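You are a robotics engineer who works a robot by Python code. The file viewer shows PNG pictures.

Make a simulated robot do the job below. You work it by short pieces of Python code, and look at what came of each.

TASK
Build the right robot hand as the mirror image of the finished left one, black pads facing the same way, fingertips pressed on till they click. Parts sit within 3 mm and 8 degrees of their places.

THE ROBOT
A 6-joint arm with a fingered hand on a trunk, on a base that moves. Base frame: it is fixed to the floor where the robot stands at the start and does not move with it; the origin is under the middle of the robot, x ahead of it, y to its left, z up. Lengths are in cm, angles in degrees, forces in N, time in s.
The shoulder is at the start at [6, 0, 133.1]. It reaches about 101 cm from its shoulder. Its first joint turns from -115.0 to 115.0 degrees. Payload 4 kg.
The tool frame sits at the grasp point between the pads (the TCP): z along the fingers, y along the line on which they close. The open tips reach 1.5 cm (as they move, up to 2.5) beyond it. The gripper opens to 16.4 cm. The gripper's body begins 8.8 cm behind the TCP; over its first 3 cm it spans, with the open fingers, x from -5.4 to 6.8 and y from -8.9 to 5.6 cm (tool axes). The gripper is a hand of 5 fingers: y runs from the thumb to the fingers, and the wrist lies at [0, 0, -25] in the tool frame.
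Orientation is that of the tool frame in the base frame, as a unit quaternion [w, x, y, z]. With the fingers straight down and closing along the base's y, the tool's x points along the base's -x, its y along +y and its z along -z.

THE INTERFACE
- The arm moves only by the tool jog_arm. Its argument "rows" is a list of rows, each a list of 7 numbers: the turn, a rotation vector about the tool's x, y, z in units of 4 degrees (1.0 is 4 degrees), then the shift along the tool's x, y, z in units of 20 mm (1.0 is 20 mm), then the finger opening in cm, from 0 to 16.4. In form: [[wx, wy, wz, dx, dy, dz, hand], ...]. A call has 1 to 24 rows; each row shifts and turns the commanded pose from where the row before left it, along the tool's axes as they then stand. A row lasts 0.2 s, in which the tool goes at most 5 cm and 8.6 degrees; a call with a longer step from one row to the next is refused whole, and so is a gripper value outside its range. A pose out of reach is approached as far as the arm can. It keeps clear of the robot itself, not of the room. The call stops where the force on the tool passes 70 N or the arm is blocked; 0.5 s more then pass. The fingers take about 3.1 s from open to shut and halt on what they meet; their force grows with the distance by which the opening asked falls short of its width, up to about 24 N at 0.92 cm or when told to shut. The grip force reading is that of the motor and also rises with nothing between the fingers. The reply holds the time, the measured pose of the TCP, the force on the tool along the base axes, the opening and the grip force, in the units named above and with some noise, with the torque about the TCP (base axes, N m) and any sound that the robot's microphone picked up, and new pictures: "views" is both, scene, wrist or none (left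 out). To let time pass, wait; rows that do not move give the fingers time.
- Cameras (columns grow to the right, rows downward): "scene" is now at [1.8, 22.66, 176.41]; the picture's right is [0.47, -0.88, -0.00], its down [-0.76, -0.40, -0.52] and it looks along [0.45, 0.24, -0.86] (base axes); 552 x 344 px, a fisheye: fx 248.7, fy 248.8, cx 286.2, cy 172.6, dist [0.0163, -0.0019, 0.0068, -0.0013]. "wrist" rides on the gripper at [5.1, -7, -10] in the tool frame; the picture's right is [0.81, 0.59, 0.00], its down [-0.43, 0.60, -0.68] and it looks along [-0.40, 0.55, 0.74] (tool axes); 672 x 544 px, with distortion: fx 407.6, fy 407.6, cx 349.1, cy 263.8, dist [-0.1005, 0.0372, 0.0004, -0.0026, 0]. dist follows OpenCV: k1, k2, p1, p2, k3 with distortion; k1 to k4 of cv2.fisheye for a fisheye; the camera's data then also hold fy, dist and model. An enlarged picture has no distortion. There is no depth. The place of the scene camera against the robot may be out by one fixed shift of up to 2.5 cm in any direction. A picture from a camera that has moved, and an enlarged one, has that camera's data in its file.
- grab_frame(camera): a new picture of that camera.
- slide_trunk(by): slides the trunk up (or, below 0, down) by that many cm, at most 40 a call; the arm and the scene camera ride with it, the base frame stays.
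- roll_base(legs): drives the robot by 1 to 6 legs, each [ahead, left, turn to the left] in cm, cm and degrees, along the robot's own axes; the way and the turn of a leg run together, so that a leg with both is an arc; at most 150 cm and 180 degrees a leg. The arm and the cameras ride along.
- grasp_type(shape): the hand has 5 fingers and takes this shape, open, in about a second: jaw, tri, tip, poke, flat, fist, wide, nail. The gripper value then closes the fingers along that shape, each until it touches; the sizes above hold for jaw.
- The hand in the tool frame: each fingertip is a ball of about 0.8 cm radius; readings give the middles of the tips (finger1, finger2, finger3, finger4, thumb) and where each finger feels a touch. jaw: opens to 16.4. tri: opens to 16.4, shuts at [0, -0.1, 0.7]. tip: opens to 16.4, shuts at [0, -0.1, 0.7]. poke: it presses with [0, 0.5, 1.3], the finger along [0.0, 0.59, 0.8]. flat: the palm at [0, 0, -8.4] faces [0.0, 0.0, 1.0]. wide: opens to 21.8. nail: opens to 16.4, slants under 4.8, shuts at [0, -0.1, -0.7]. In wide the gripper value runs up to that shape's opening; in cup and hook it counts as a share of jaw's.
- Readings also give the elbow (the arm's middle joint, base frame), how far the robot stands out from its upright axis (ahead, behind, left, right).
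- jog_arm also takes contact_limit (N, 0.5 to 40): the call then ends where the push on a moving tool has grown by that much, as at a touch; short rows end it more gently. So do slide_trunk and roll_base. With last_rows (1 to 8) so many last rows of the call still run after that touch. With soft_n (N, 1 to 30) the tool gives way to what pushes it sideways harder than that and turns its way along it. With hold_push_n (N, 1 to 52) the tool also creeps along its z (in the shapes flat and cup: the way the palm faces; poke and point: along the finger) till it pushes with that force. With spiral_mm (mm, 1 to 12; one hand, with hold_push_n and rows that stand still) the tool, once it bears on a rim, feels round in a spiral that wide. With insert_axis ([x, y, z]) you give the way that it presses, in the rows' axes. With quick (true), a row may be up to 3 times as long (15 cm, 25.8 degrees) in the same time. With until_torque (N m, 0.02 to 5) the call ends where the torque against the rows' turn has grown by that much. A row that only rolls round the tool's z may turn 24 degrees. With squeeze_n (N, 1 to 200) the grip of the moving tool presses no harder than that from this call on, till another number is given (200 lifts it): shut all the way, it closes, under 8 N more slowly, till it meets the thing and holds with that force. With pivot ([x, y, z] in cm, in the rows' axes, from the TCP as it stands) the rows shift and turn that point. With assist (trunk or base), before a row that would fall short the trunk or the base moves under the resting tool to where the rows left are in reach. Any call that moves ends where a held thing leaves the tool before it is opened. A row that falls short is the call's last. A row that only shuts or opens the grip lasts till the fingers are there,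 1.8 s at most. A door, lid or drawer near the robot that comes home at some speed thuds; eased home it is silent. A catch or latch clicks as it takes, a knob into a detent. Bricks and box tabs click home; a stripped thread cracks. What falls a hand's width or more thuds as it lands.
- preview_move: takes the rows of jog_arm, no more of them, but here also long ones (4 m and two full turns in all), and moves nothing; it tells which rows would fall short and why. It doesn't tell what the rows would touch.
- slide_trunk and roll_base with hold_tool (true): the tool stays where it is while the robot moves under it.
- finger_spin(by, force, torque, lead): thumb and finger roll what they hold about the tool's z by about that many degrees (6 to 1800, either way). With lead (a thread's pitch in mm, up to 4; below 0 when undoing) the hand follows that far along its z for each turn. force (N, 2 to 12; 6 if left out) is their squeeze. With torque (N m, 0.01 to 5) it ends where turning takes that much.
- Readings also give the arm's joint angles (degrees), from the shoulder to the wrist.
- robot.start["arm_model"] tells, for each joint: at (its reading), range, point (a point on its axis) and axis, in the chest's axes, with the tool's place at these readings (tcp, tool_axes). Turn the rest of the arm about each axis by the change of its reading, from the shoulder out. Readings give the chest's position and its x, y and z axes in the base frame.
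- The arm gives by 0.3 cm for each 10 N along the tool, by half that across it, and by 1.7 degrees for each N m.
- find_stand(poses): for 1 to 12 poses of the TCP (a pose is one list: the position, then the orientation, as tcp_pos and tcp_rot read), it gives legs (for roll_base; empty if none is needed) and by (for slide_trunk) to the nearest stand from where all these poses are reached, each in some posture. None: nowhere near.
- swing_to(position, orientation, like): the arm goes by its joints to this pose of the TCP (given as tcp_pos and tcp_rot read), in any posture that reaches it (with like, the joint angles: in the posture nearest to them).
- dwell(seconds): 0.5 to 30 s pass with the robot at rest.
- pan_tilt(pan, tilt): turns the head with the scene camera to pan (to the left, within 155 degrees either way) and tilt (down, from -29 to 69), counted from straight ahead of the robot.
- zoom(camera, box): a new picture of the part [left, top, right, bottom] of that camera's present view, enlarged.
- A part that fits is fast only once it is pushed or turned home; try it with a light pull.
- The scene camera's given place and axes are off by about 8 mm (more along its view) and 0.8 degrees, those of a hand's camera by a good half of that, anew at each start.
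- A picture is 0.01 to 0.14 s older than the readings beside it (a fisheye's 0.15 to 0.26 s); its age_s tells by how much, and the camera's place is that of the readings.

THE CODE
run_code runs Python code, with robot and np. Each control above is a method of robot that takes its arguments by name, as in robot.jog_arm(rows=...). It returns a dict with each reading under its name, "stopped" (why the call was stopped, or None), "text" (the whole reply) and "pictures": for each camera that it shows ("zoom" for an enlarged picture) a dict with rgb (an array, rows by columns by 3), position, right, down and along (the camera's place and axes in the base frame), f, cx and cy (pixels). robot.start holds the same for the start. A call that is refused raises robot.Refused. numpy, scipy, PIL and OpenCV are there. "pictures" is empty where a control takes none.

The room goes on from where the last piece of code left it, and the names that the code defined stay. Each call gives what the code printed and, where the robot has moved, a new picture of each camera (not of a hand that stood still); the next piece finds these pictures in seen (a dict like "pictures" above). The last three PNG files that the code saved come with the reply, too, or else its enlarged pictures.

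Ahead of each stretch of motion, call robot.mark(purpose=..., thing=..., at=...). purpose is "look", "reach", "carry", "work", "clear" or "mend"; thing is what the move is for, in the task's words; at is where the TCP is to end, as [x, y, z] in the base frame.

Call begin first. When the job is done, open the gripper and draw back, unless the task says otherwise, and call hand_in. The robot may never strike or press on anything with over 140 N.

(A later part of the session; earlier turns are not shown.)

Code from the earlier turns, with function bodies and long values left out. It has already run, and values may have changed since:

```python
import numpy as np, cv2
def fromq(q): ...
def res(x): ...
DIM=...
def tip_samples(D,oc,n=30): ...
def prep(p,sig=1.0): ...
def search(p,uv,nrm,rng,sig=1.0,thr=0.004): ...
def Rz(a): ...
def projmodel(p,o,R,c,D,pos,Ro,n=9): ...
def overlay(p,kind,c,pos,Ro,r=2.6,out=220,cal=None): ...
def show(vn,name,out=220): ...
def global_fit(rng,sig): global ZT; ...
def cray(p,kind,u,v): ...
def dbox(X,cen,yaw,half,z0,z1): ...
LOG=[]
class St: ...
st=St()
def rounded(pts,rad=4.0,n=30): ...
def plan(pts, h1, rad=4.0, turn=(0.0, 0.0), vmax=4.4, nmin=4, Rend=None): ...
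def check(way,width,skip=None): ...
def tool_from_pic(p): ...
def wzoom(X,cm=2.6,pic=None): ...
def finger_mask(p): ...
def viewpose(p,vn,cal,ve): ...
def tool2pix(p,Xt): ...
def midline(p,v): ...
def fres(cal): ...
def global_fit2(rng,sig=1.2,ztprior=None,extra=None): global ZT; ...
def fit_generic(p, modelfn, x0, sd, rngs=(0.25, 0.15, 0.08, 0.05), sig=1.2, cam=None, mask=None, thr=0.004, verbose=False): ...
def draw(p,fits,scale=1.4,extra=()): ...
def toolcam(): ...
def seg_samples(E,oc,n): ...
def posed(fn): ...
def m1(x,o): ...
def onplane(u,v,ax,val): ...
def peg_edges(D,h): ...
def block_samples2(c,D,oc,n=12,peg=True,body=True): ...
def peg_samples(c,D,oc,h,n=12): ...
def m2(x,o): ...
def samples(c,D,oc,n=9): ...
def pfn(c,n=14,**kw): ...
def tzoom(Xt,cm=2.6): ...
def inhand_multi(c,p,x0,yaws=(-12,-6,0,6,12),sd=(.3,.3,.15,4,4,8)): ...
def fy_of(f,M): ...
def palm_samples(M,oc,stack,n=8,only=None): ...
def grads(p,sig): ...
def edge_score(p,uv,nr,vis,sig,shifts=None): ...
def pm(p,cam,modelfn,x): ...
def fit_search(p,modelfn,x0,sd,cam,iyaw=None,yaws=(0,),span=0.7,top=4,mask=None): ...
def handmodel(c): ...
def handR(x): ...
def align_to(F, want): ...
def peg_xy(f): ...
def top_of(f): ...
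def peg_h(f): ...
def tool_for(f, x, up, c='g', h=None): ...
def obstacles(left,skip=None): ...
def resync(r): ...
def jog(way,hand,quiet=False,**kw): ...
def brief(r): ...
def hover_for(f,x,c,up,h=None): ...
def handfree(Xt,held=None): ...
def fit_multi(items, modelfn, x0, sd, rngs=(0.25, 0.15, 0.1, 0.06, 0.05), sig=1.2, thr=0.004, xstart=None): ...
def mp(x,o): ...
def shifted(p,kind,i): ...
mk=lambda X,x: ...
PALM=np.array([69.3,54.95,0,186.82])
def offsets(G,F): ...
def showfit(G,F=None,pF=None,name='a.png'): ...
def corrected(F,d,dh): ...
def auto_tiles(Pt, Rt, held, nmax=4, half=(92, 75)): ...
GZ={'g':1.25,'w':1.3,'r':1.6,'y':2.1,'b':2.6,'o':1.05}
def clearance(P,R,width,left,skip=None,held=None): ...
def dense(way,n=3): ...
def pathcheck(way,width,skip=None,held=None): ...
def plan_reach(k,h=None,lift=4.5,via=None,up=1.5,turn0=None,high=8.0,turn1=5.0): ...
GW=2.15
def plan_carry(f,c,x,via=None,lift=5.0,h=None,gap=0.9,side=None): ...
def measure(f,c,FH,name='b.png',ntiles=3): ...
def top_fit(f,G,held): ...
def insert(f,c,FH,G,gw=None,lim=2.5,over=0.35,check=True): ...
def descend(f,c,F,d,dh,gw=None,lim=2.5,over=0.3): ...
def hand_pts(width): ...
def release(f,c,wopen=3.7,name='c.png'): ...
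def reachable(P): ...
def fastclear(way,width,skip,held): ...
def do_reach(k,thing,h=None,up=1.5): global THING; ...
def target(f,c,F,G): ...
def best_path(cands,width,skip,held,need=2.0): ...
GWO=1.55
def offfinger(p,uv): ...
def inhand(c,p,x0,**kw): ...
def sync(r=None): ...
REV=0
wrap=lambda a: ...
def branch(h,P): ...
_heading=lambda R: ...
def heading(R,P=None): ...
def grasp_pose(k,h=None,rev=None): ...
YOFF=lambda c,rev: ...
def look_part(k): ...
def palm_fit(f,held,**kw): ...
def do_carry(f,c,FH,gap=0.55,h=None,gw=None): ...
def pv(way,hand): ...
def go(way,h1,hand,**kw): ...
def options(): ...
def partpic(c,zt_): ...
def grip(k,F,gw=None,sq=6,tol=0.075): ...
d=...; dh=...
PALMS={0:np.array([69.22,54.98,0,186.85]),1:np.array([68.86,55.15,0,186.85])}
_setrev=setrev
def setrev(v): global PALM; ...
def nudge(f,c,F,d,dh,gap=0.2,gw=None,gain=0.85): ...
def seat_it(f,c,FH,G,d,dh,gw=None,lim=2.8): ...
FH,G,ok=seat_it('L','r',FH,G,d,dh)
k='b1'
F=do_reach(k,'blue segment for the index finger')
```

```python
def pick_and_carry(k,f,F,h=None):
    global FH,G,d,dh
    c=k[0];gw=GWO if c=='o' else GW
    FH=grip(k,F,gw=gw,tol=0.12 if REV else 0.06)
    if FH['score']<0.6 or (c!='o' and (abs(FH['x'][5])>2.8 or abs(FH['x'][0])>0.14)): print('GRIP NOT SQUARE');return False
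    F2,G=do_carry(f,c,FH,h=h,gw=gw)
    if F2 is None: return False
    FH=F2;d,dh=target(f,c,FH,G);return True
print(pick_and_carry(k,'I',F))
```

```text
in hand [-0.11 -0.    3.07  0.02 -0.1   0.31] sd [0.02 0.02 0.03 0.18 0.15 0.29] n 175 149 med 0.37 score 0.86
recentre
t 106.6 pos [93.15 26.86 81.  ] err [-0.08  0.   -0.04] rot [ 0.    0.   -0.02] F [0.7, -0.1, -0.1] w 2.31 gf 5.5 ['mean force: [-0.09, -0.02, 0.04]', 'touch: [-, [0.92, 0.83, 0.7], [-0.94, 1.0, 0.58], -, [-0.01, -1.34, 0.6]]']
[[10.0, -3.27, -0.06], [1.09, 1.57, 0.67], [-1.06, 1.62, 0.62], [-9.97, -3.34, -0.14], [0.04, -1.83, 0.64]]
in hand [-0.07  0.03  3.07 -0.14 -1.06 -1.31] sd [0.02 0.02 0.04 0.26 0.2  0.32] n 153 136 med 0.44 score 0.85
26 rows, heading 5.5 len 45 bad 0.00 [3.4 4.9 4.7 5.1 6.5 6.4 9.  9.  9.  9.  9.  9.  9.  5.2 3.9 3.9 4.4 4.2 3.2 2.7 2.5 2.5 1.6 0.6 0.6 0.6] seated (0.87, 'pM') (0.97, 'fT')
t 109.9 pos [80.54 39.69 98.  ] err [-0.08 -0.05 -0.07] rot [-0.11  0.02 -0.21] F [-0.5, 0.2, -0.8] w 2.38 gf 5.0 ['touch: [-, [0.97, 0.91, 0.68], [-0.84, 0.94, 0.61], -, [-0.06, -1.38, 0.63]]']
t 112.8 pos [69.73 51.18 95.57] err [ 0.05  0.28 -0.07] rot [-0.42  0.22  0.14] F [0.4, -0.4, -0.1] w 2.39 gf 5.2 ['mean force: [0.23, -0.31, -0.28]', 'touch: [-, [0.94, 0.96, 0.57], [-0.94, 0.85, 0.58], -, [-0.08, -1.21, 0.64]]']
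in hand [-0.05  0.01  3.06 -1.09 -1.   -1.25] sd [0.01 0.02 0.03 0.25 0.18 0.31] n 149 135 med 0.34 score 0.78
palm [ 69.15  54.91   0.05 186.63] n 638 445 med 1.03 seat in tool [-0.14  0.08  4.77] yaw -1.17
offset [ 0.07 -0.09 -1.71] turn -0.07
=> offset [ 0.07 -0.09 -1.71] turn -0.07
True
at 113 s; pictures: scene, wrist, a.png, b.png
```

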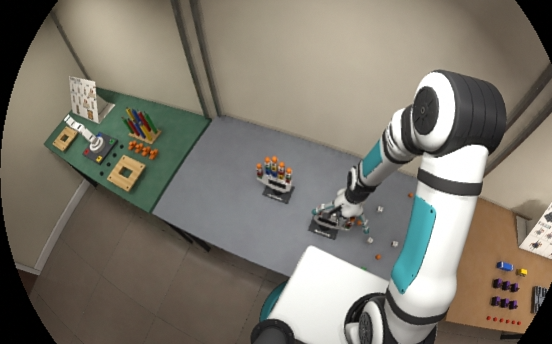

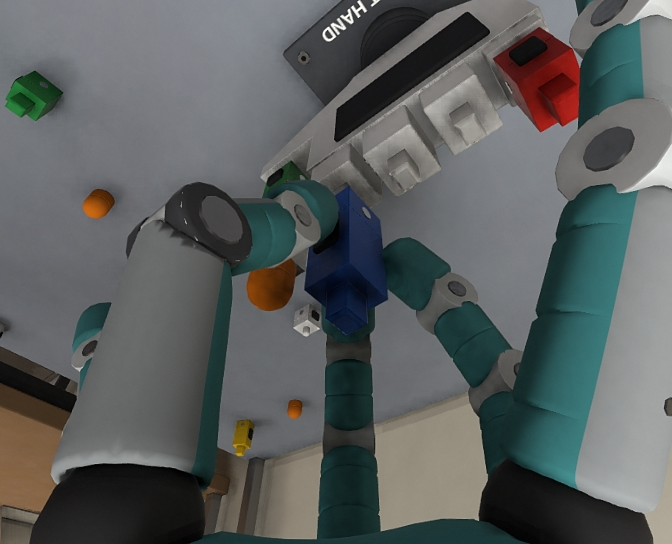

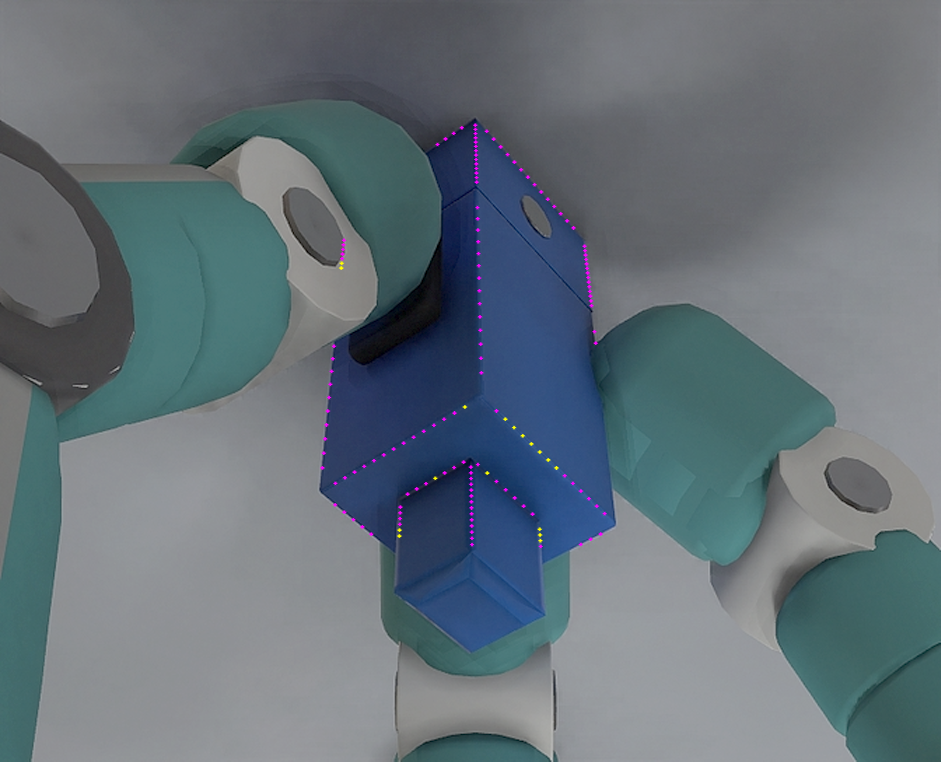

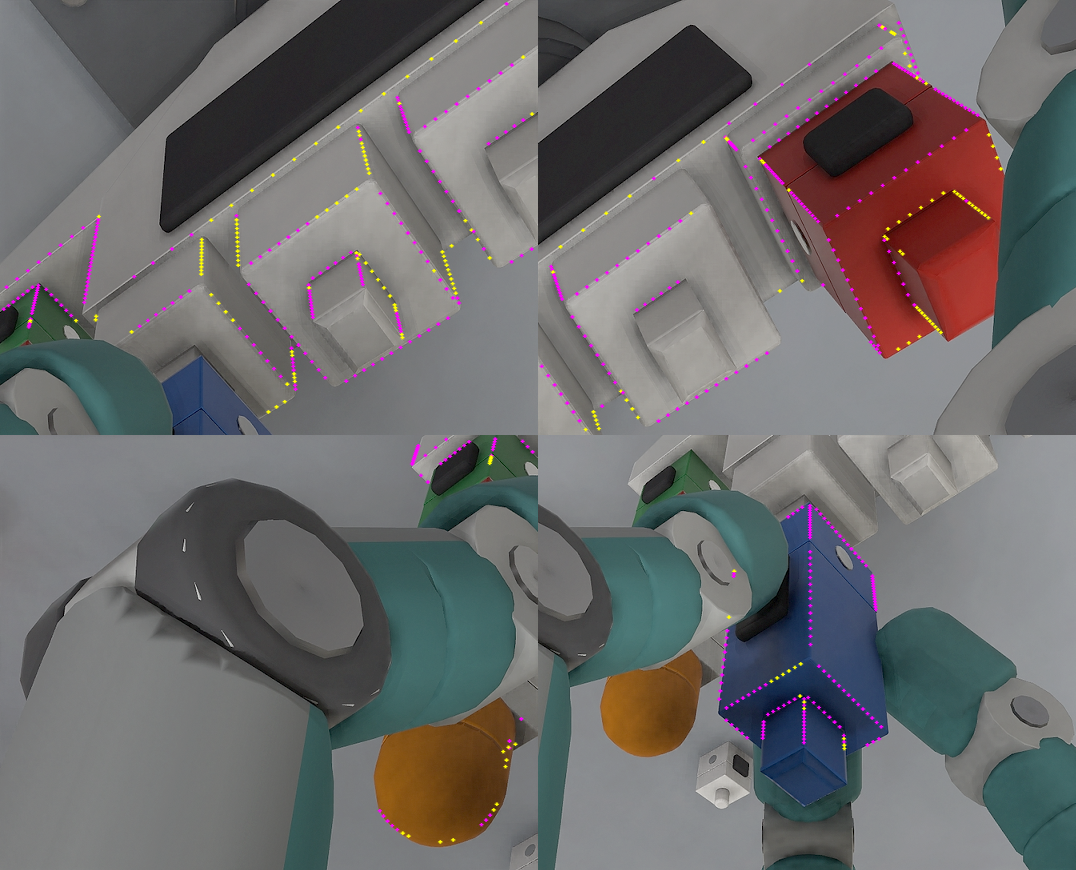

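```python
def go(way,h1,hand,**kw):
    hand=[hand]*len(way) if not hasattr(hand,'__len__') else hand
    if len(way)>24:
        n=24 if len(way)<=28 else len(way)-12
        r=jog(way[:n],hand[:n],quiet=True,**kw)
        if r['stopped'] or 'out of reach' in r['text']: brief(r);return r
        way=way[n:];hand=hand[n:]
    r=jog(way,hand,**kw);st.h=heading(st.R);return r
FH,G,ok=seat_it('I','b',FH,G,d,dh);print(ok)
if ok: release('I','b',wopen=3.6)
```

```text
t 113.5 pos [69.76 51.03 95.24] err [ 0.02  0.21 -0.09] rot [-0.25  0.23  0.14] F [0.8, -1.1, -0.3] w 2.39 gf 5.6 ['mean force: [-0.47, -0.19, -0.05]', 'touch: [-, [0.98, 0.92, 0.74], [-0.78, 0.86, 0.63], -, [0.02, -1.24, 0.6]]']
in hand [-0.11 -0.01  3.05 -0.25 -2.5  -1.76] sd [0.02 0.02 0.03 0.26 0.18 0.31] n 157 139 med 0.38 score 0.79
palm [ 69.24  54.98  -0.06 186.7 ] n 557 363 med 1.04 seat in tool [-0.09 -0.03  4.54] yaw -1.18
offset [-0.03  0.01 -1.5 ] turn -0.58
=> offset [-0.03  0.01 -1.5 ] turn -0.58
t 116.0 pos [69.84 50.78 93.87] err [0.11 0.05 0.06] rot [-0.25  0.23  0.05] F [-1.0, 1.4, 0.6] w 2.38 gf 4.4 ['touch: [-, [1.11, 0.81, 0.64], [-0.7, 0.89, 0.48], -, [-0.02, -1.35, 0.61]]', "stopped in row 10: the force on the tool changed by as much as was asked; the commanded pose now lies on the row's line, as far along as the tool got"]
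over seat (commanded) -0.03
in hand [-0.03  0.02  3.07 -0.43 -0.92 -0.84] sd [0.02 0.03 0.03 0.33 0.25 0.45] n 127 98 med 0.64 score 0.68
palm [ 69.23  54.93  -0.01 186.51] n 470 320 med 0.97 seat in tool [ 0.13 -0.03  3.19] yaw -1.05
offset [-0.07  0.16 -0.12] turn 0.21
True
t 117.5 pos [69.79 50.76 93.9 ] err [0.06 0.03 0.09] rot [-0.42  0.22  0.14] F [0.1, -0.2, 0.5] w 3.46 gf 0.0 ['mean force: [-0.3, 0.4, 0.16]']
in hand [ 0.16  0.    3.08 -0.19  0.32 -2.86] sd [0.01 0.02 0.03 0.21 0.16 0.26] n 169 157 med 0.36 score 0.85
released: seat minus mouth [ 0.05  0.   -0.09] -1.3739625395332427
at 118 s; pictures: scene, wrist, b.png, c.png
```

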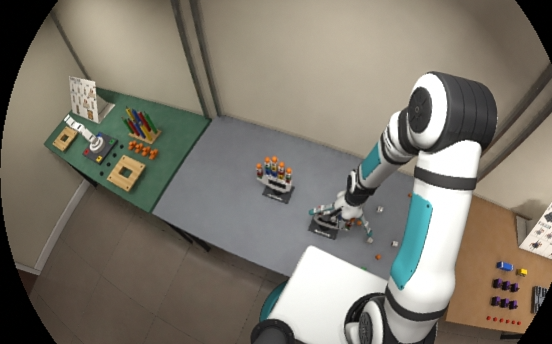

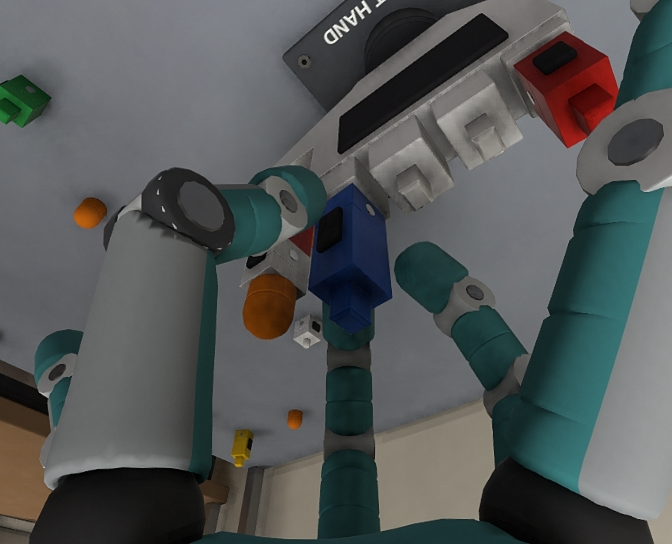

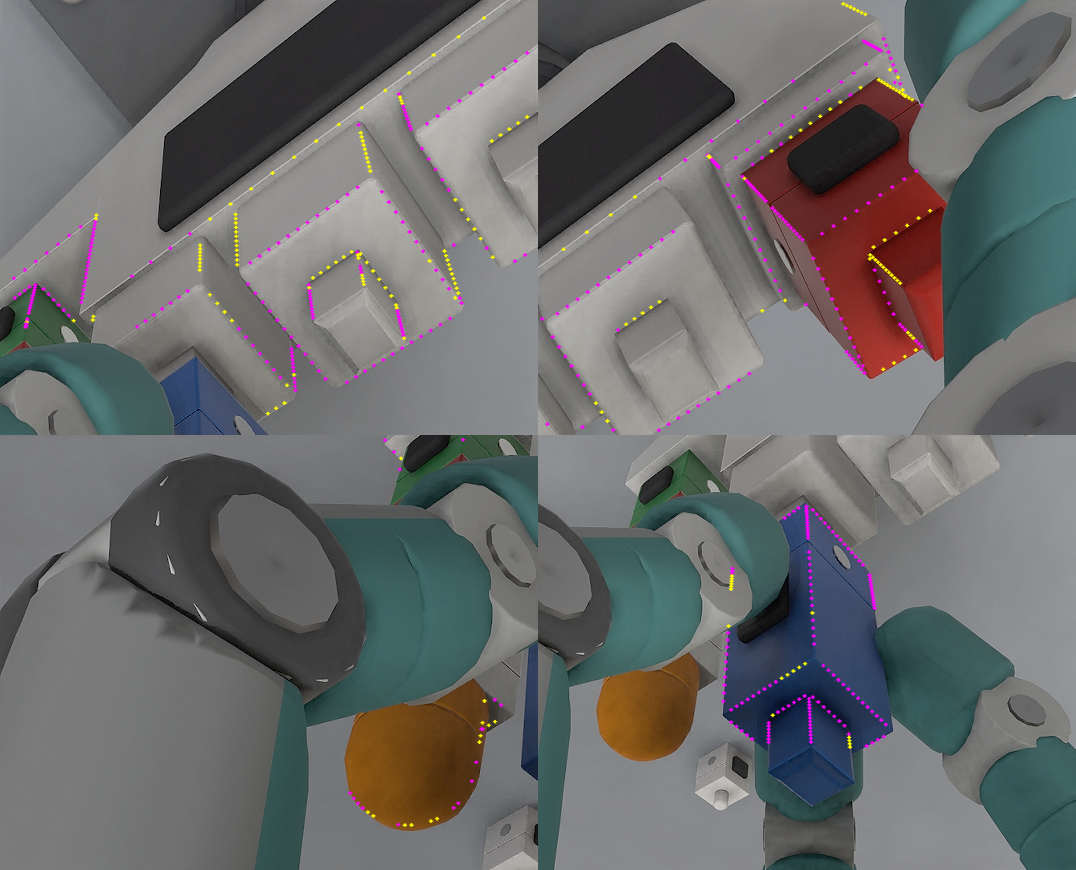

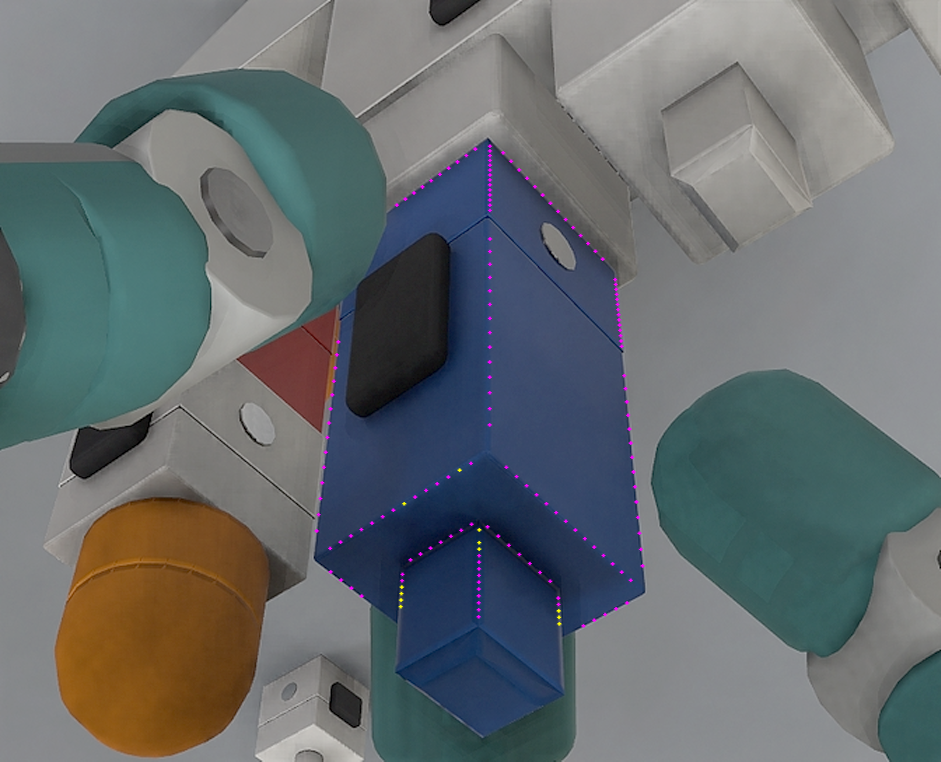

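```python
DIM['b']=4.38;DIM['y']=3.58
GZ['y']=2.15
setrev(0);k='y2';F=do_reach(k,'yellow segment for the ring finger')
if F is not None: print(pick_and_carry(k,'R',F))
```

```text
17 rows, heading 3.2 len 58 bad 0.00 [0.4 1.5 3.3 3.2 2.8 4.3 5.4 7.7 9.  9.  9.  9.  4.3 2.1 0.9 0.4 0.4] at grasp (1.91, 'y1')
t 121.8 pos [95.09 10.47 82.13] err [ 0.14 -0.02 -0.06] rot [-0.    0.16  0.32] F [0.9, 0.0, -0.1] w 4.24 gf 0.2 []
in hand [-0.06 -0.04  4.29 -0.29 -0.07  0.35] sd [0.01 0.02 0.03 0.16 0.14 0.24] n 194 181 med 0.44 score 0.94
in hand [ 0.    0.02  2.85 -0.25 -0.13 -0.42] sd [0.01 0.02 0.03 0.19 0.15 0.26] n 181 172 med 0.35 score 0.93
t 124.4 pos [94.98 10.45 80.67] err [ 0.06  0.02 -0.03] rot [0.08 0.24 0.11] F [-0.3, -0.1, 0.2] w 2.46 gf 5.6 ['mean force: [-0.07, 0.21, 0.19]', 'touch: [-, [0.91, 0.95, 0.53], [-0.97, 0.98, 0.58], -, [0.06, -1.23, 0.6]]']
[[10.1, -3.34, -0.11], [1.09, 1.64, 0.54], [-1.23, 1.66, 0.68], [-10.08, -3.34, -0.13], [-0.05, -1.92, 0.5]]
in hand [-0.08  0.06  2.8  -0.59 -1.98 -1.1 ] sd [0.01 0.02 0.03 0.26 0.18 0.26] n 173 163 med 0.35 score 0.90
20 rows, heading 5.7 len 65 bad 0.00 [3.2 5.  5.2 4.6 6.  9.  9.  9.  5.1 4.  3.  3.6 3.9 3.1 4.1 2.8 1.3 0.6 0.6 0.6] seated (-0.03, 'fL') (0.24, 'fL')
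t 129.2 pos [69.12 56.5  95.26] err [ 0.13  0.06 -0.17] rot [ 0.07  0.25 -0.07] F [0.3, 1.0, -0.2] w 2.53 gf 6.2 ['mean force: [-0.08, 0.03, -0.32]', 'touch: [-, [1.02, 1.02, 0.6], [-0.75, 0.99, 0.68], -, [0.03, -1.26, 0.6]]']
in hand [-0.05  0.12  2.77 -1.63 -1.33 -1.51] sd [0.01 0.02 0.03 0.27 0.2  0.3 ] n 152 142 med 0.55 score 0.80
palm [ 69.26  54.98   0.06 186.75] n 401 312 med 0.64 seat in tool [-0.09  0.02  4.35] yaw -1.14
offset [-0.11 -0.05 -1.57] turn -0.36
=> offset [-0.11 -0.05 -1.57] turn -0.36
True
at 129 s; pictures: scene, wrist, a.png, b.png
```

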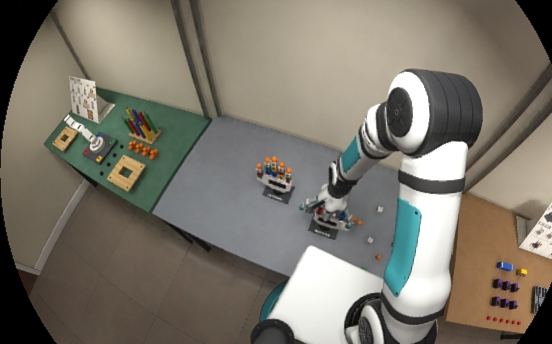

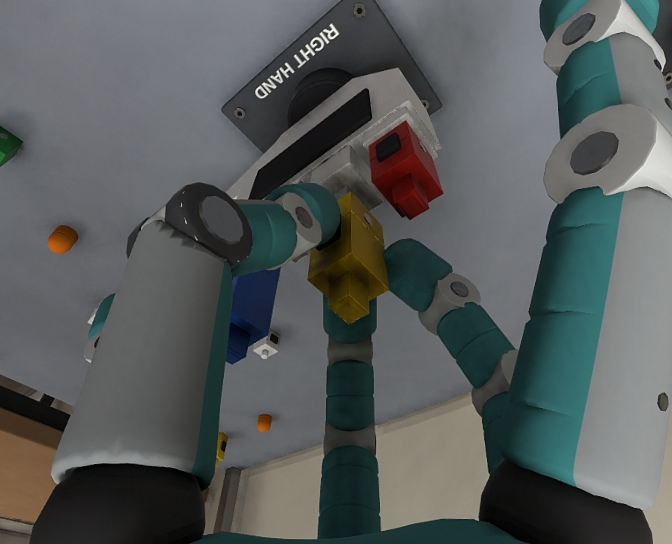

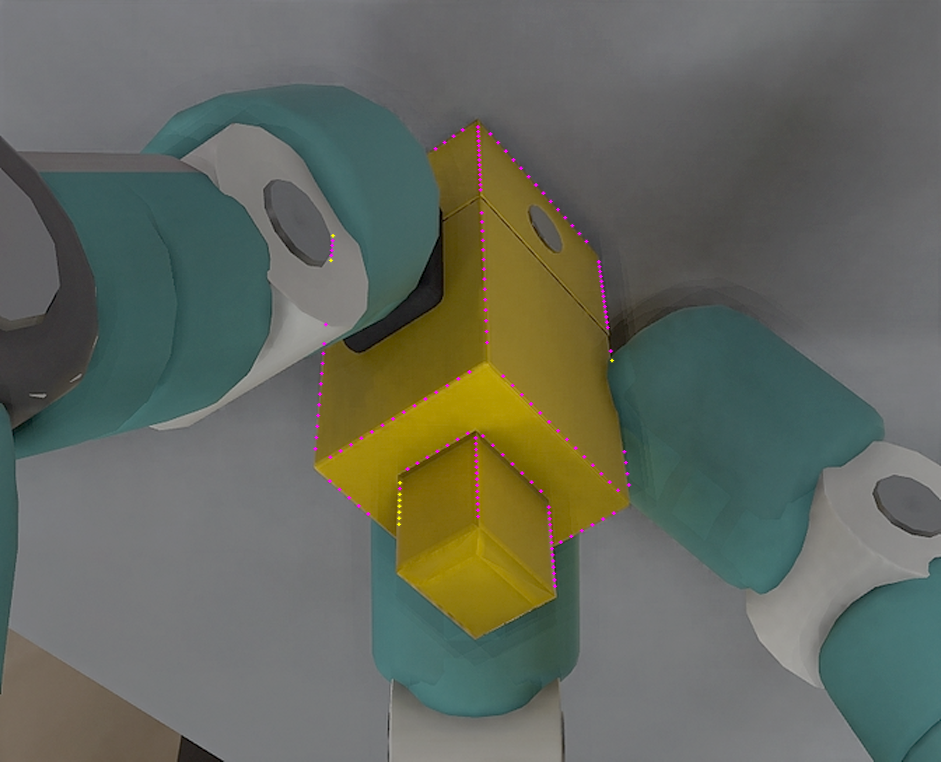

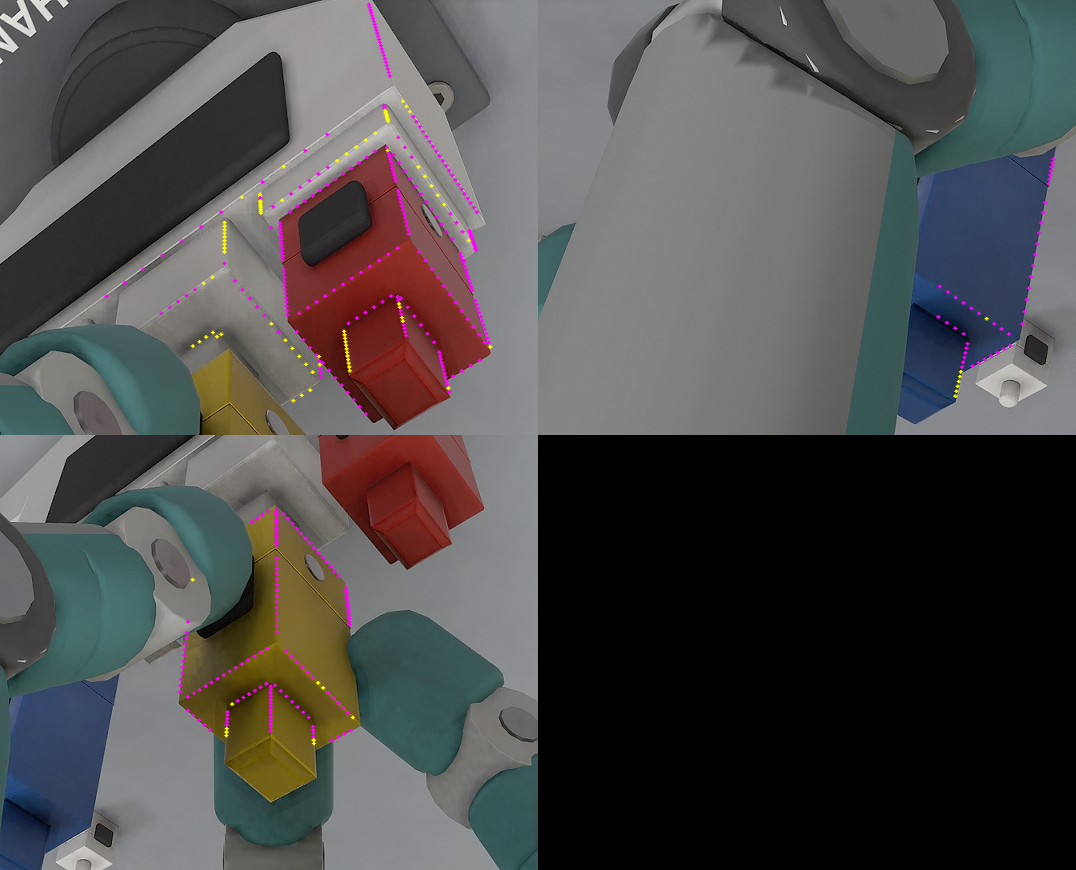

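```python
FH,G,ok=seat_it('R','y',FH,G,d,dh);print(ok)
if ok: release('R','y',wopen=3.6)
```

```text
t 130.0 pos [68.93 56.51 95.12] err [ 0.04  0.11 -0.14] rot [ 0.08  0.09 -0.07] F [-0.4, -0.4, -0.4] w 2.5 gf 6.2 ['mean force: [0.45, 0.04, -0.43]', 'touch: [-, [0.99, 1.03, 0.62], [-0.78, 0.99, 0.66], -, [0.0, -1.28, 0.59]]']
in hand [-0.04  0.11  2.76 -1.62 -1.21 -1.22] sd [0.01 0.02 0.03 0.26 0.19 0.3 ] n 151 132 med 0.40 score 0.77
palm [ 69.07  54.97  -0.07 186.77] n 389 304 med 0.56 seat in tool [-0.04  0.09  4.21] yaw -1.17
offset [-0.02  0.   -1.45] turn -0.05
=> offset [-0.02  0.   -1.45] turn -0.05
t 131.9 pos [68.85 56.38 94.63] err [-0.06 -0.    0.2 ] rot [ 0.08  0.09 -0.07] F [1.0, 1.7, -0.8] w 2.43 gf 6.0 ['touch: [-, [1.01, 1.01, 0.68], [-0.83, 0.98, 0.52], -, [-0.11, -1.33, 0.63]]', "stopped in row 7: the force on the tool changed by as much as was asked; the commanded pose now lies on the row's line, as far along as the tool got"]
over seat (commanded) 0.63
in hand [ 0.02  0.11  2.76 -1.95 -0.32 -1.53] sd [0.01 0.02 0.03 0.27 0.2  0.29] n 152 139 med 0.38 score 0.76
palm [ 69.25  54.96   0.07 186.69] n 396 308 med 0.59 seat in tool [0.02 0.1  3.69] yaw -1.13
offset [-0.01  0.   -0.93] turn -0.40
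False
at 132 s; pictures: scene, wrist, b.png, c.png
```

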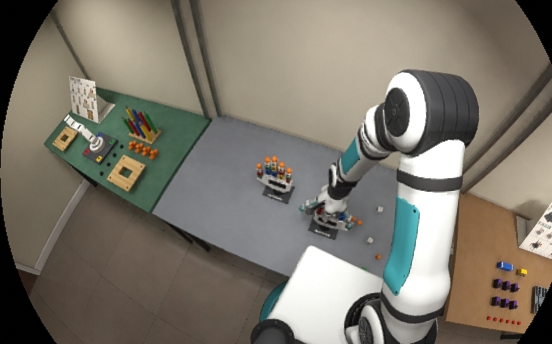

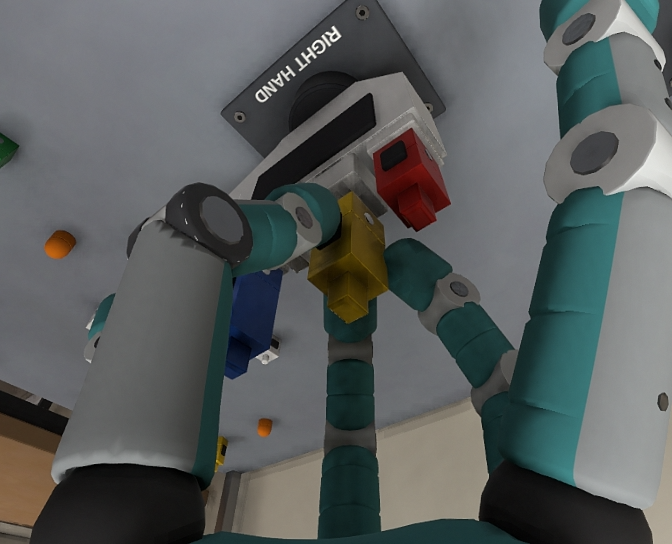

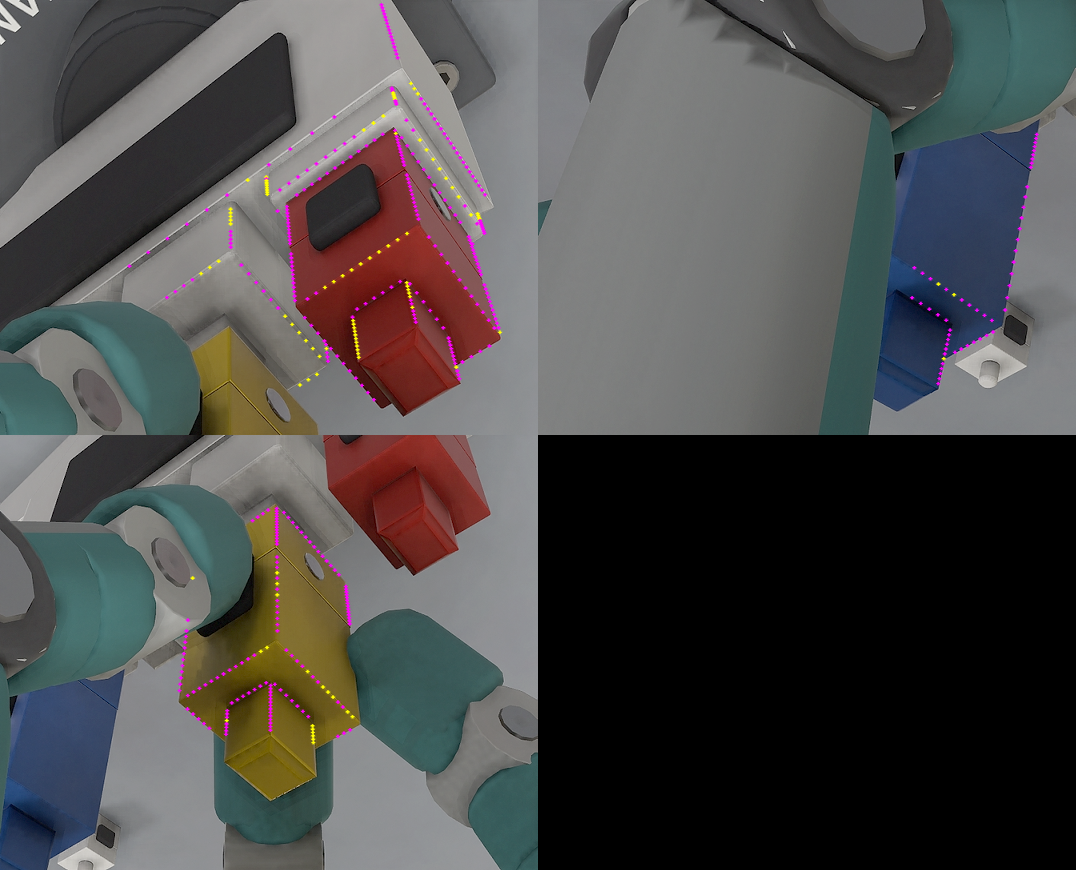

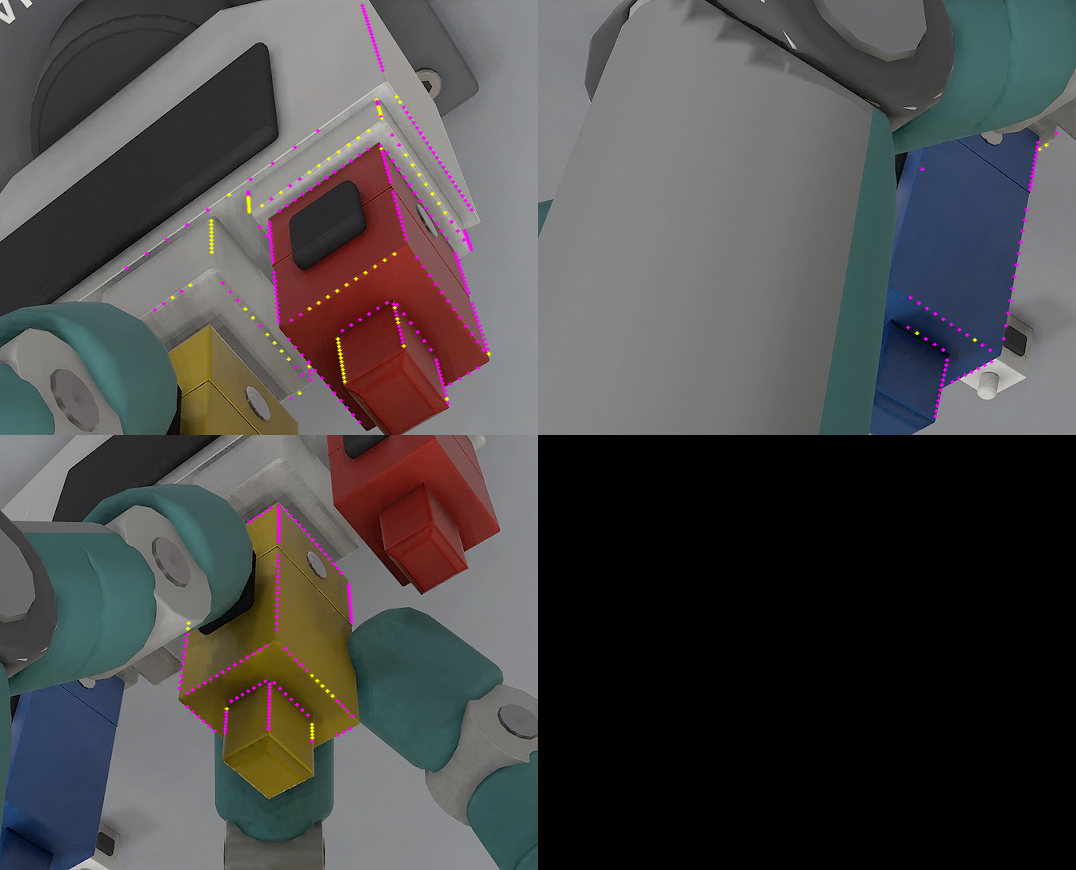

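```python
def slide_on(f,c,FH,G,gw=None,lim=4.5):
    d,dh=offsets(G,FH);gw=gw or GW
    ax=st.R@handR(FH['x'])@[0,0,1.];lean=ax*(FH['x'][2]-0.65);lean[2]=0
    P0c=st.P.copy();n=int(np.ceil((-d[2]+0.3)/0.17))
    way=[(P0c+[0,0,-0.17*i]-lean*0.7*min(1,i/3),st.R) for i in range(1,n+1)]
    r=jog(way,gw,contact_limit=lim);F,G2=measure(f,c,FH,'c.png',2)
    dd,_=offsets(G2,F);return F,G2,bool(dd[2]>-0.2 and np.linalg.norm(dd[:2])<0.2)
_seat_it=seat_it
def seat_it(f,c,FH,G,d,dh,gw=None,lim=3.3):
    F,G2,ok=_seat_it(f,c,FH,G,d,dh,gw,lim);dd,_=offsets(G2,F)
    if not ok and c!='o' and -dd[2]<1.0 and np.linalg.norm(dd[:2])<0.17: return slide_on(f,c,F,G2,gw)
    return F,G2,ok
FH,G,ok=slide_on('R','y',FH,G);print(ok)
if ok: release('R','y',wopen=3.6)
```

```text
t 134.2 pos [69.07 56.51 93.44] err [0.11 0.13 0.2 ] rot [ 0.07  0.25 -0.07] F [0.1, -0.7, 1.2] w 2.6 gf 5.5 ['touch: [-, [0.86, 1.04, 0.59], [-0.87, 1.0, 0.52], -, [-0.01, -1.3, 0.55]]', "stopped in row 8: the force on the tool changed by as much as was asked; the commanded pose now lies on the row's line, as far along as the tool got"]
in hand [-0.05  0.13  2.71 -0.97 -0.49 -0.99] sd [0.02 0.03 0.03 0.33 0.22 0.3 ] n 151 126 med 0.46 score 0.78
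palm [ 69.18  54.96   0.04 186.74] n 386 293 med 0.53 seat in tool [-0.03  0.    2.6 ] yaw -1.17
offset [-0.12  0.01  0.1 ] turn 0.19
True
t 135.7 pos [69.08 56.43 93.52] err [0.12 0.05 0.28] rot [ 0.08  0.09 -0.07] F [-0.8, 0.1, 0.4] w 3.49 gf 0.0 ['mean force: [0.26, -0.01, 0.33]']
in hand [ 0.09  0.07  2.63 -0.27 -0.09 -0.61] sd [0.01 0.02 0.03 0.24 0.19 0.25] n 177 162 med 0.29 score 0.83
released: seat minus mouth [-0.02 -0.04  0.03] 0.5843448637541253
at 136 s; pictures: scene, wrist, c.png
```

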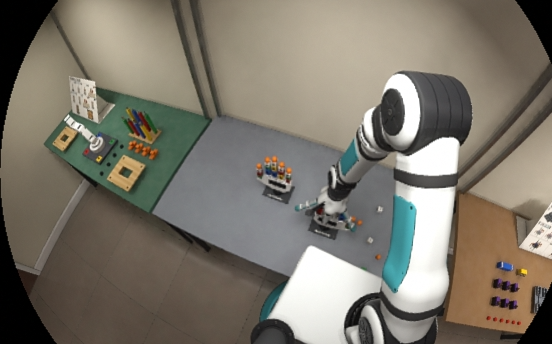

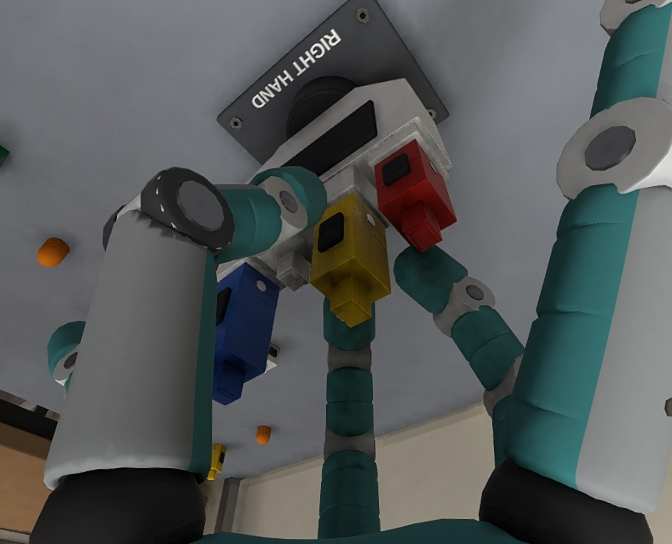

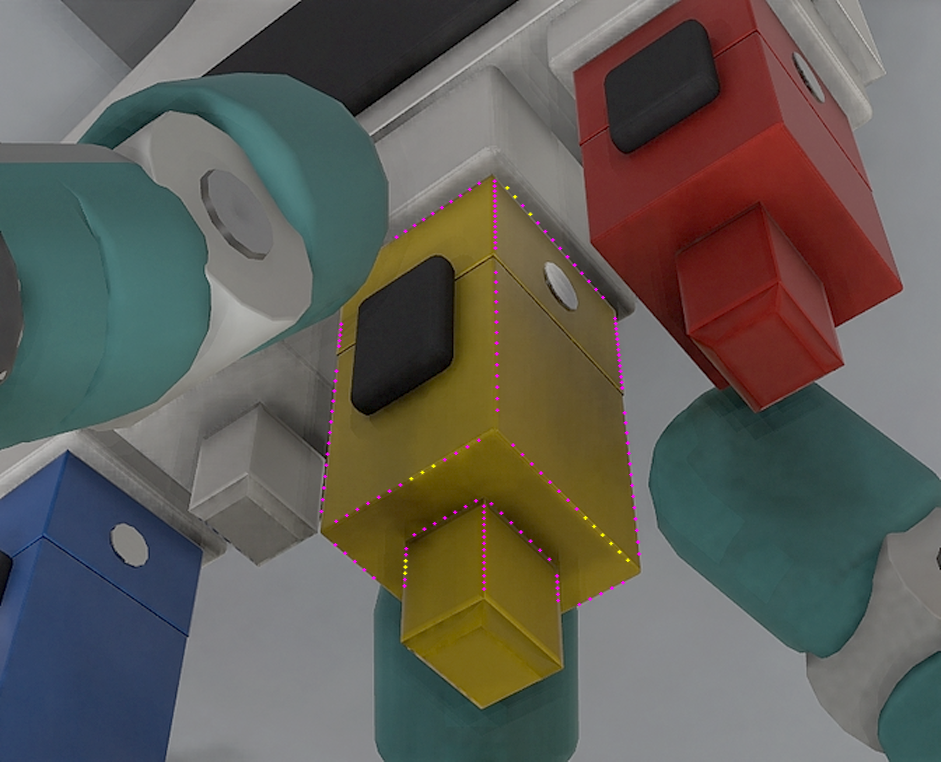

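```python
GZ['b']=2.55
setrev(1);k='b2';F=do_reach(k,'blue segment for the middle finger')
if F is not None: print(pick_and_carry(k,'M',F))
```

```text
17 rows, heading 54.8 len 59 bad 0.00 [0.5 1.7 4.  3.5 3.2 3.4 5.  7.3 9.  9.  9.  9.  4.  1.8 0.7 0.5 0.5] at grasp (0.94, 'o5')
t 139.5 pos [61.91 10.26 82.74] err [ 0.04 -0.02  0.15] rot [ 0.36  0.01 -0.05] F [-0.3, -0.5, 0.5] w 4.29 gf 0.0 []
in hand [-0.02 -0.08  4.73  0.14 -0.32  0.11] sd [0.01 0.02 0.03 0.15 0.13 0.26] n 191 184 med 0.43 score 0.88
in hand [-0.   -0.03  3.25  0.25 -0.52  0.15] sd [0.02 0.02 0.03 0.18 0.15 0.29] n 165 165 med 0.42 score 0.91
t 143.1 pos [61.87 10.42 81.24] err [-0.02  0.15  0.18] rot [ 0.76  0.12 -0.05] F [0.1, 0.3, -0.2] w 2.15 gf 5.7 ['mean force: [0.03, -0.1, -0.01]', 'touch: [-, [0.77, 0.89, 0.64], [-0.9, 0.85, 0.57], -, [0.03, -1.09, 0.54]]']
[[9.43, -3.04, 0.27], [1.12, 1.45, 0.55], [-1.11, 1.54, 0.63], [-9.34, -3.11, 0.39], [0.07, -1.62, 0.5]]
in hand [-0.06 -0.09  3.22  0.19 -1.69  0.11] sd [0.02 0.03 0.04 0.26 0.18 0.31] n 151 144 med 0.31 score 0.84
23 rows, heading 187.0 len 57 bad 0.04 [1.7 3.  5.2 8.  9.  9.  9.  9.  9.  9.  9.  6.4 5.  5.1 4.3 4.6 3.6 3.6 1.5 0.8 0.1 0.1 0.1] seated (0.03, 'fI') (0.34, 'fI')
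PREVIEW would fall short: row 2, 14, 17 (row 2: the arm can't take that pose from this posture; short by 1.5 cm and 1.0 degrees; another posture of the arm reaches the last pose; with assist the robot looks for a place from which the rows are in reach)
fingertips at the last pose, as now bent (base frame): 
NOT MOVED
False
at 143 s; pictures: scene, wrist, a.png
```

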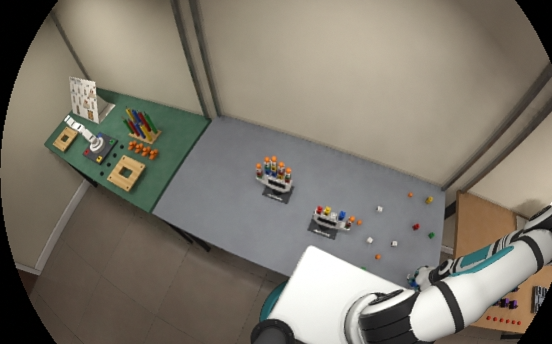

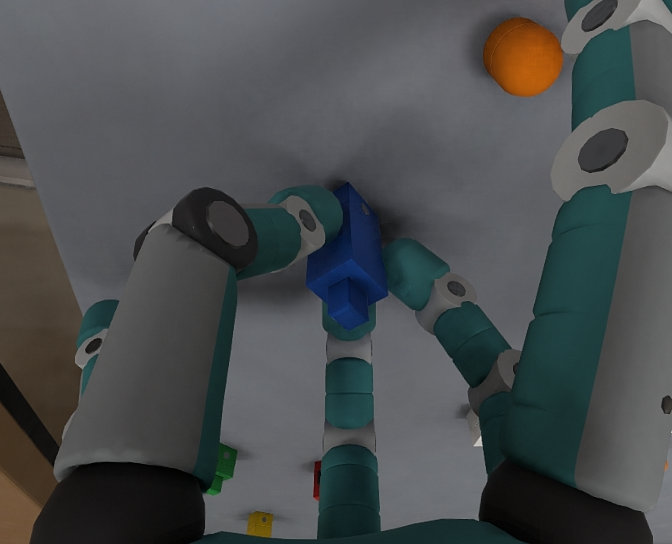

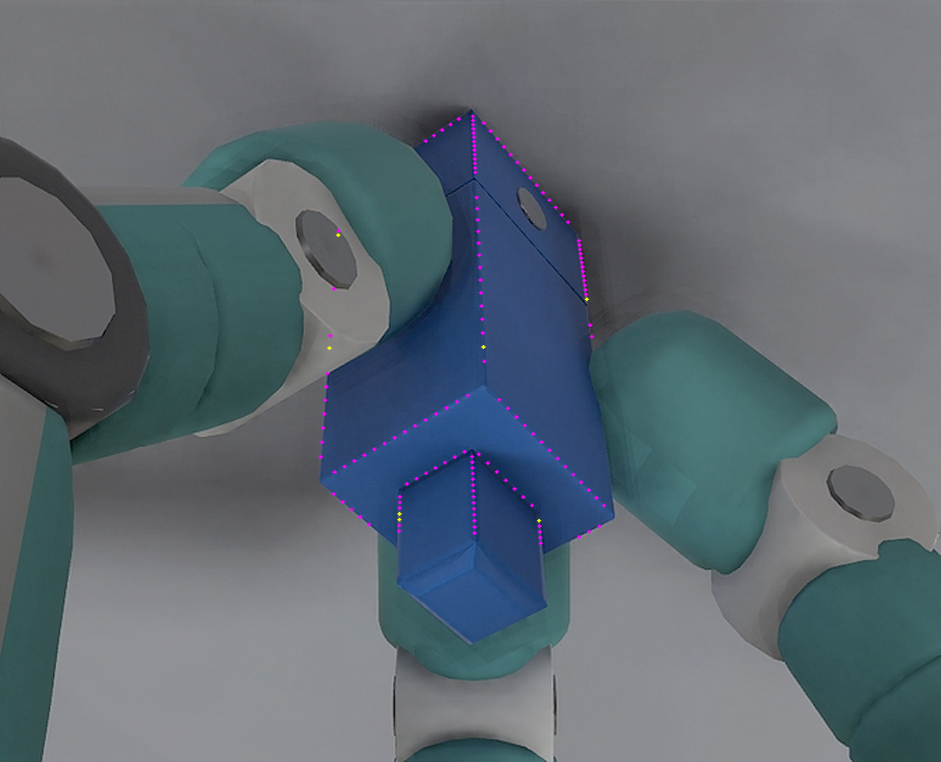

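```python
print(st.last['joint angles'],st.last['chest axes'])
for r_ in LOG[12:]:
    R=fromq(r_['tcp_rot']);z=R.T@[0,0,-1.];j=r_['joint angles']
    print(round(_heading(R)),'tilt in tool',np.degrees([-z[1],z[0]]).round(2),'j5,j6',j[4],j[5],'side tilt %.2f'%(np.sin(np.radians(j[4]))*j[5]))
```

```text
[44.5, 61.0, 0.0, 120.5, -28.3, -1.0, -71.1] [[1.0, -0.0032, -0.0011], [0.0032, 1.0, 0.0005], [0.0011, -0.0005, 1.0]]
5 tilt in tool [-0.18  0.32] j5,j6 -2.6 4.9 side tilt -0.22
6 tilt in tool [-0.18  0.31] j5,j6 -3.1 4.8 side tilt -0.26
6 tilt in tool [0.15 0.17] j5,j6 -4.8 2.8 side tilt -0.23
6 tilt in tool [0.14 0.33] j5,j6 -5.2 2.8 side tilt -0.25
6 tilt in tool [0.15 0.17] j5,j6 -5.0 2.6 side tilt -0.23
4 tilt in tool [0.16 0.17] j5,j6 0.0 -22.1 side tilt -0.00
3 tilt in tool [0.07 0.25] j5,j6 0.1 -22.9 side tilt -0.04
8 tilt in tool [0.06 0.25] j5,j6 -1.2 7.5 side tilt -0.16
8 tilt in tool [-0.02  0.32] j5,j6 -1.6 6.8 side tilt -0.19
8 tilt in tool [-0.19  0.31] j5,j6 -2.0 6.9 side tilt -0.24
9 tilt in tool [-0.36  0.46] j5,j6 -2.7 5.8 side tilt -0.27
9 tilt in tool [-0.2   0.47] j5,j6 -2.8 5.7 side tilt -0.28
34 tilt in tool [-0.3   0.16] j5,j6 -0.3 30.9 side tilt -0.16
35 tilt in tool [-0.46  0.11] j5,j6 -0.5 30.5 side tilt -0.27
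4 tilt in tool [-0.  0.] j5,j6 -0.1 9.9 side tilt -0.02
-8 tilt in tool [0.1  0.24] j5,j6 -0.8 9.0 side tilt -0.13
-8 tilt in tool [0.1  0.24] j5,j6 -0.9 7.2 side tilt -0.11
-8 tilt in tool [0.1  0.24] j5,j6 -1.0 7.2 side tilt -0.13
33 tilt in tool [-0.16 -0.05] j5,j6 -7.6 0.3 side tilt -0.04
33 tilt in tool [-0.01 -0.26] j5,j6 -5.0 -0.9 side tilt 0.08
7 tilt in tool [-0.01  0.16] j5,j6 -0.8 12.1 side tilt -0.17
7 tilt in tool [-0.01  0.16] j5,j6 -0.7 11.2 side tilt -0.14
7 tilt in tool [-0.01  0.16] j5,j6 -0.7 10.8 side tilt -0.13
7 tilt in tool [-0.1   0.24] j5,j6 -0.7 10.3 side tilt -0.13
7 tilt in tool [-0.01  0.16] j5,j6 -0.8 10.2 side tilt -0.14
78 tilt in tool [-0.02 -0.23] j5,j6 -0.3 11.5 side tilt -0.06
78 tilt in tool [-0.02 -0.23] j5,j6 -0.3 10.7 side tilt -0.06
78 tilt in tool [-0.02 -0.23] j5,j6 -0.3 10.7 side tilt -0.06
-174 tilt in tool [ 0.18 -0.31] j5,j6 -0.4 14.5 side tilt -0.10
-174 tilt in tool [ 0.1 -0.4] j5,j6 -0.4 14.3 side tilt -0.10
-174 tilt in tool [ 0.18 -0.31] j5,j6 -0.4 12.9 side tilt -0.09
-174 tilt in tool [ 0.18 -0.31] j5,j6 -0.5 12.9 side tilt -0.11
163 tilt in tool [ 0.07 -0.09] j5,j6 0.1 28.5 side tilt 0.05
163 tilt in tool [ 0.07 -0.09] j5,j6 0.1 27.8 side tilt 0.05
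162 tilt in tool [-0.  0.] j5,j6 0.1 27.9 side tilt 0.05
65 tilt in tool [-0.11  0.02] j5,j6 0.0 23.3 side tilt 0.00
6 tilt in tool [-0.26  0.39] j5,j6 -0.4 13.1 side tilt -0.09
6 tilt in tool [-0.25  0.23] j5,j6 -0.4 12.8 side tilt -0.09
6 tilt in tool [-0.25  0.23] j5,j6 -0.3 11.2 side tilt -0.06
6 tilt in tool [-0.26  0.39] j5,j6 -0.5 11.2 side tilt -0.10
3 tilt in tool [-0.16 -0.  ] j5,j6 -0.1 38.3 side tilt -0.07
3 tilt in tool [-0.24 -0.09] j5,j6 -0.2 38.1 side tilt -0.13
3 tilt in tool [-0.24 -0.09] j5,j6 -0.2 38.1 side tilt -0.13
6 tilt in tool [-0.24 -0.09] j5,j6 0.8 14.7 side tilt 0.21
6 tilt in tool [-0.08 -0.08] j5,j6 0.7 14.5 side tilt 0.18
6 tilt in tool [-0.08 -0.08] j5,j6 0.8 13.8 side tilt 0.19
6 tilt in tool [-0.24 -0.09] j5,j6 0.8 12.8 side tilt 0.18
6 tilt in tool [-0.08 -0.08] j5,j6 0.9 12.7 side tilt 0.20
55 tilt in tool [ 0.29 -0.21] j5,j6 -32.0 -0.5 side tilt 0.26
55 tilt in tool [ 0.59 -0.43] j5,j6 -28.4 -1.0 side tilt 0.48
55 tilt in tool [ 0.55 -0.54] j5,j6 -28.3 -1.0 side tilt 0.47
at 143 s; pictures: none, as the robot has not moved
```

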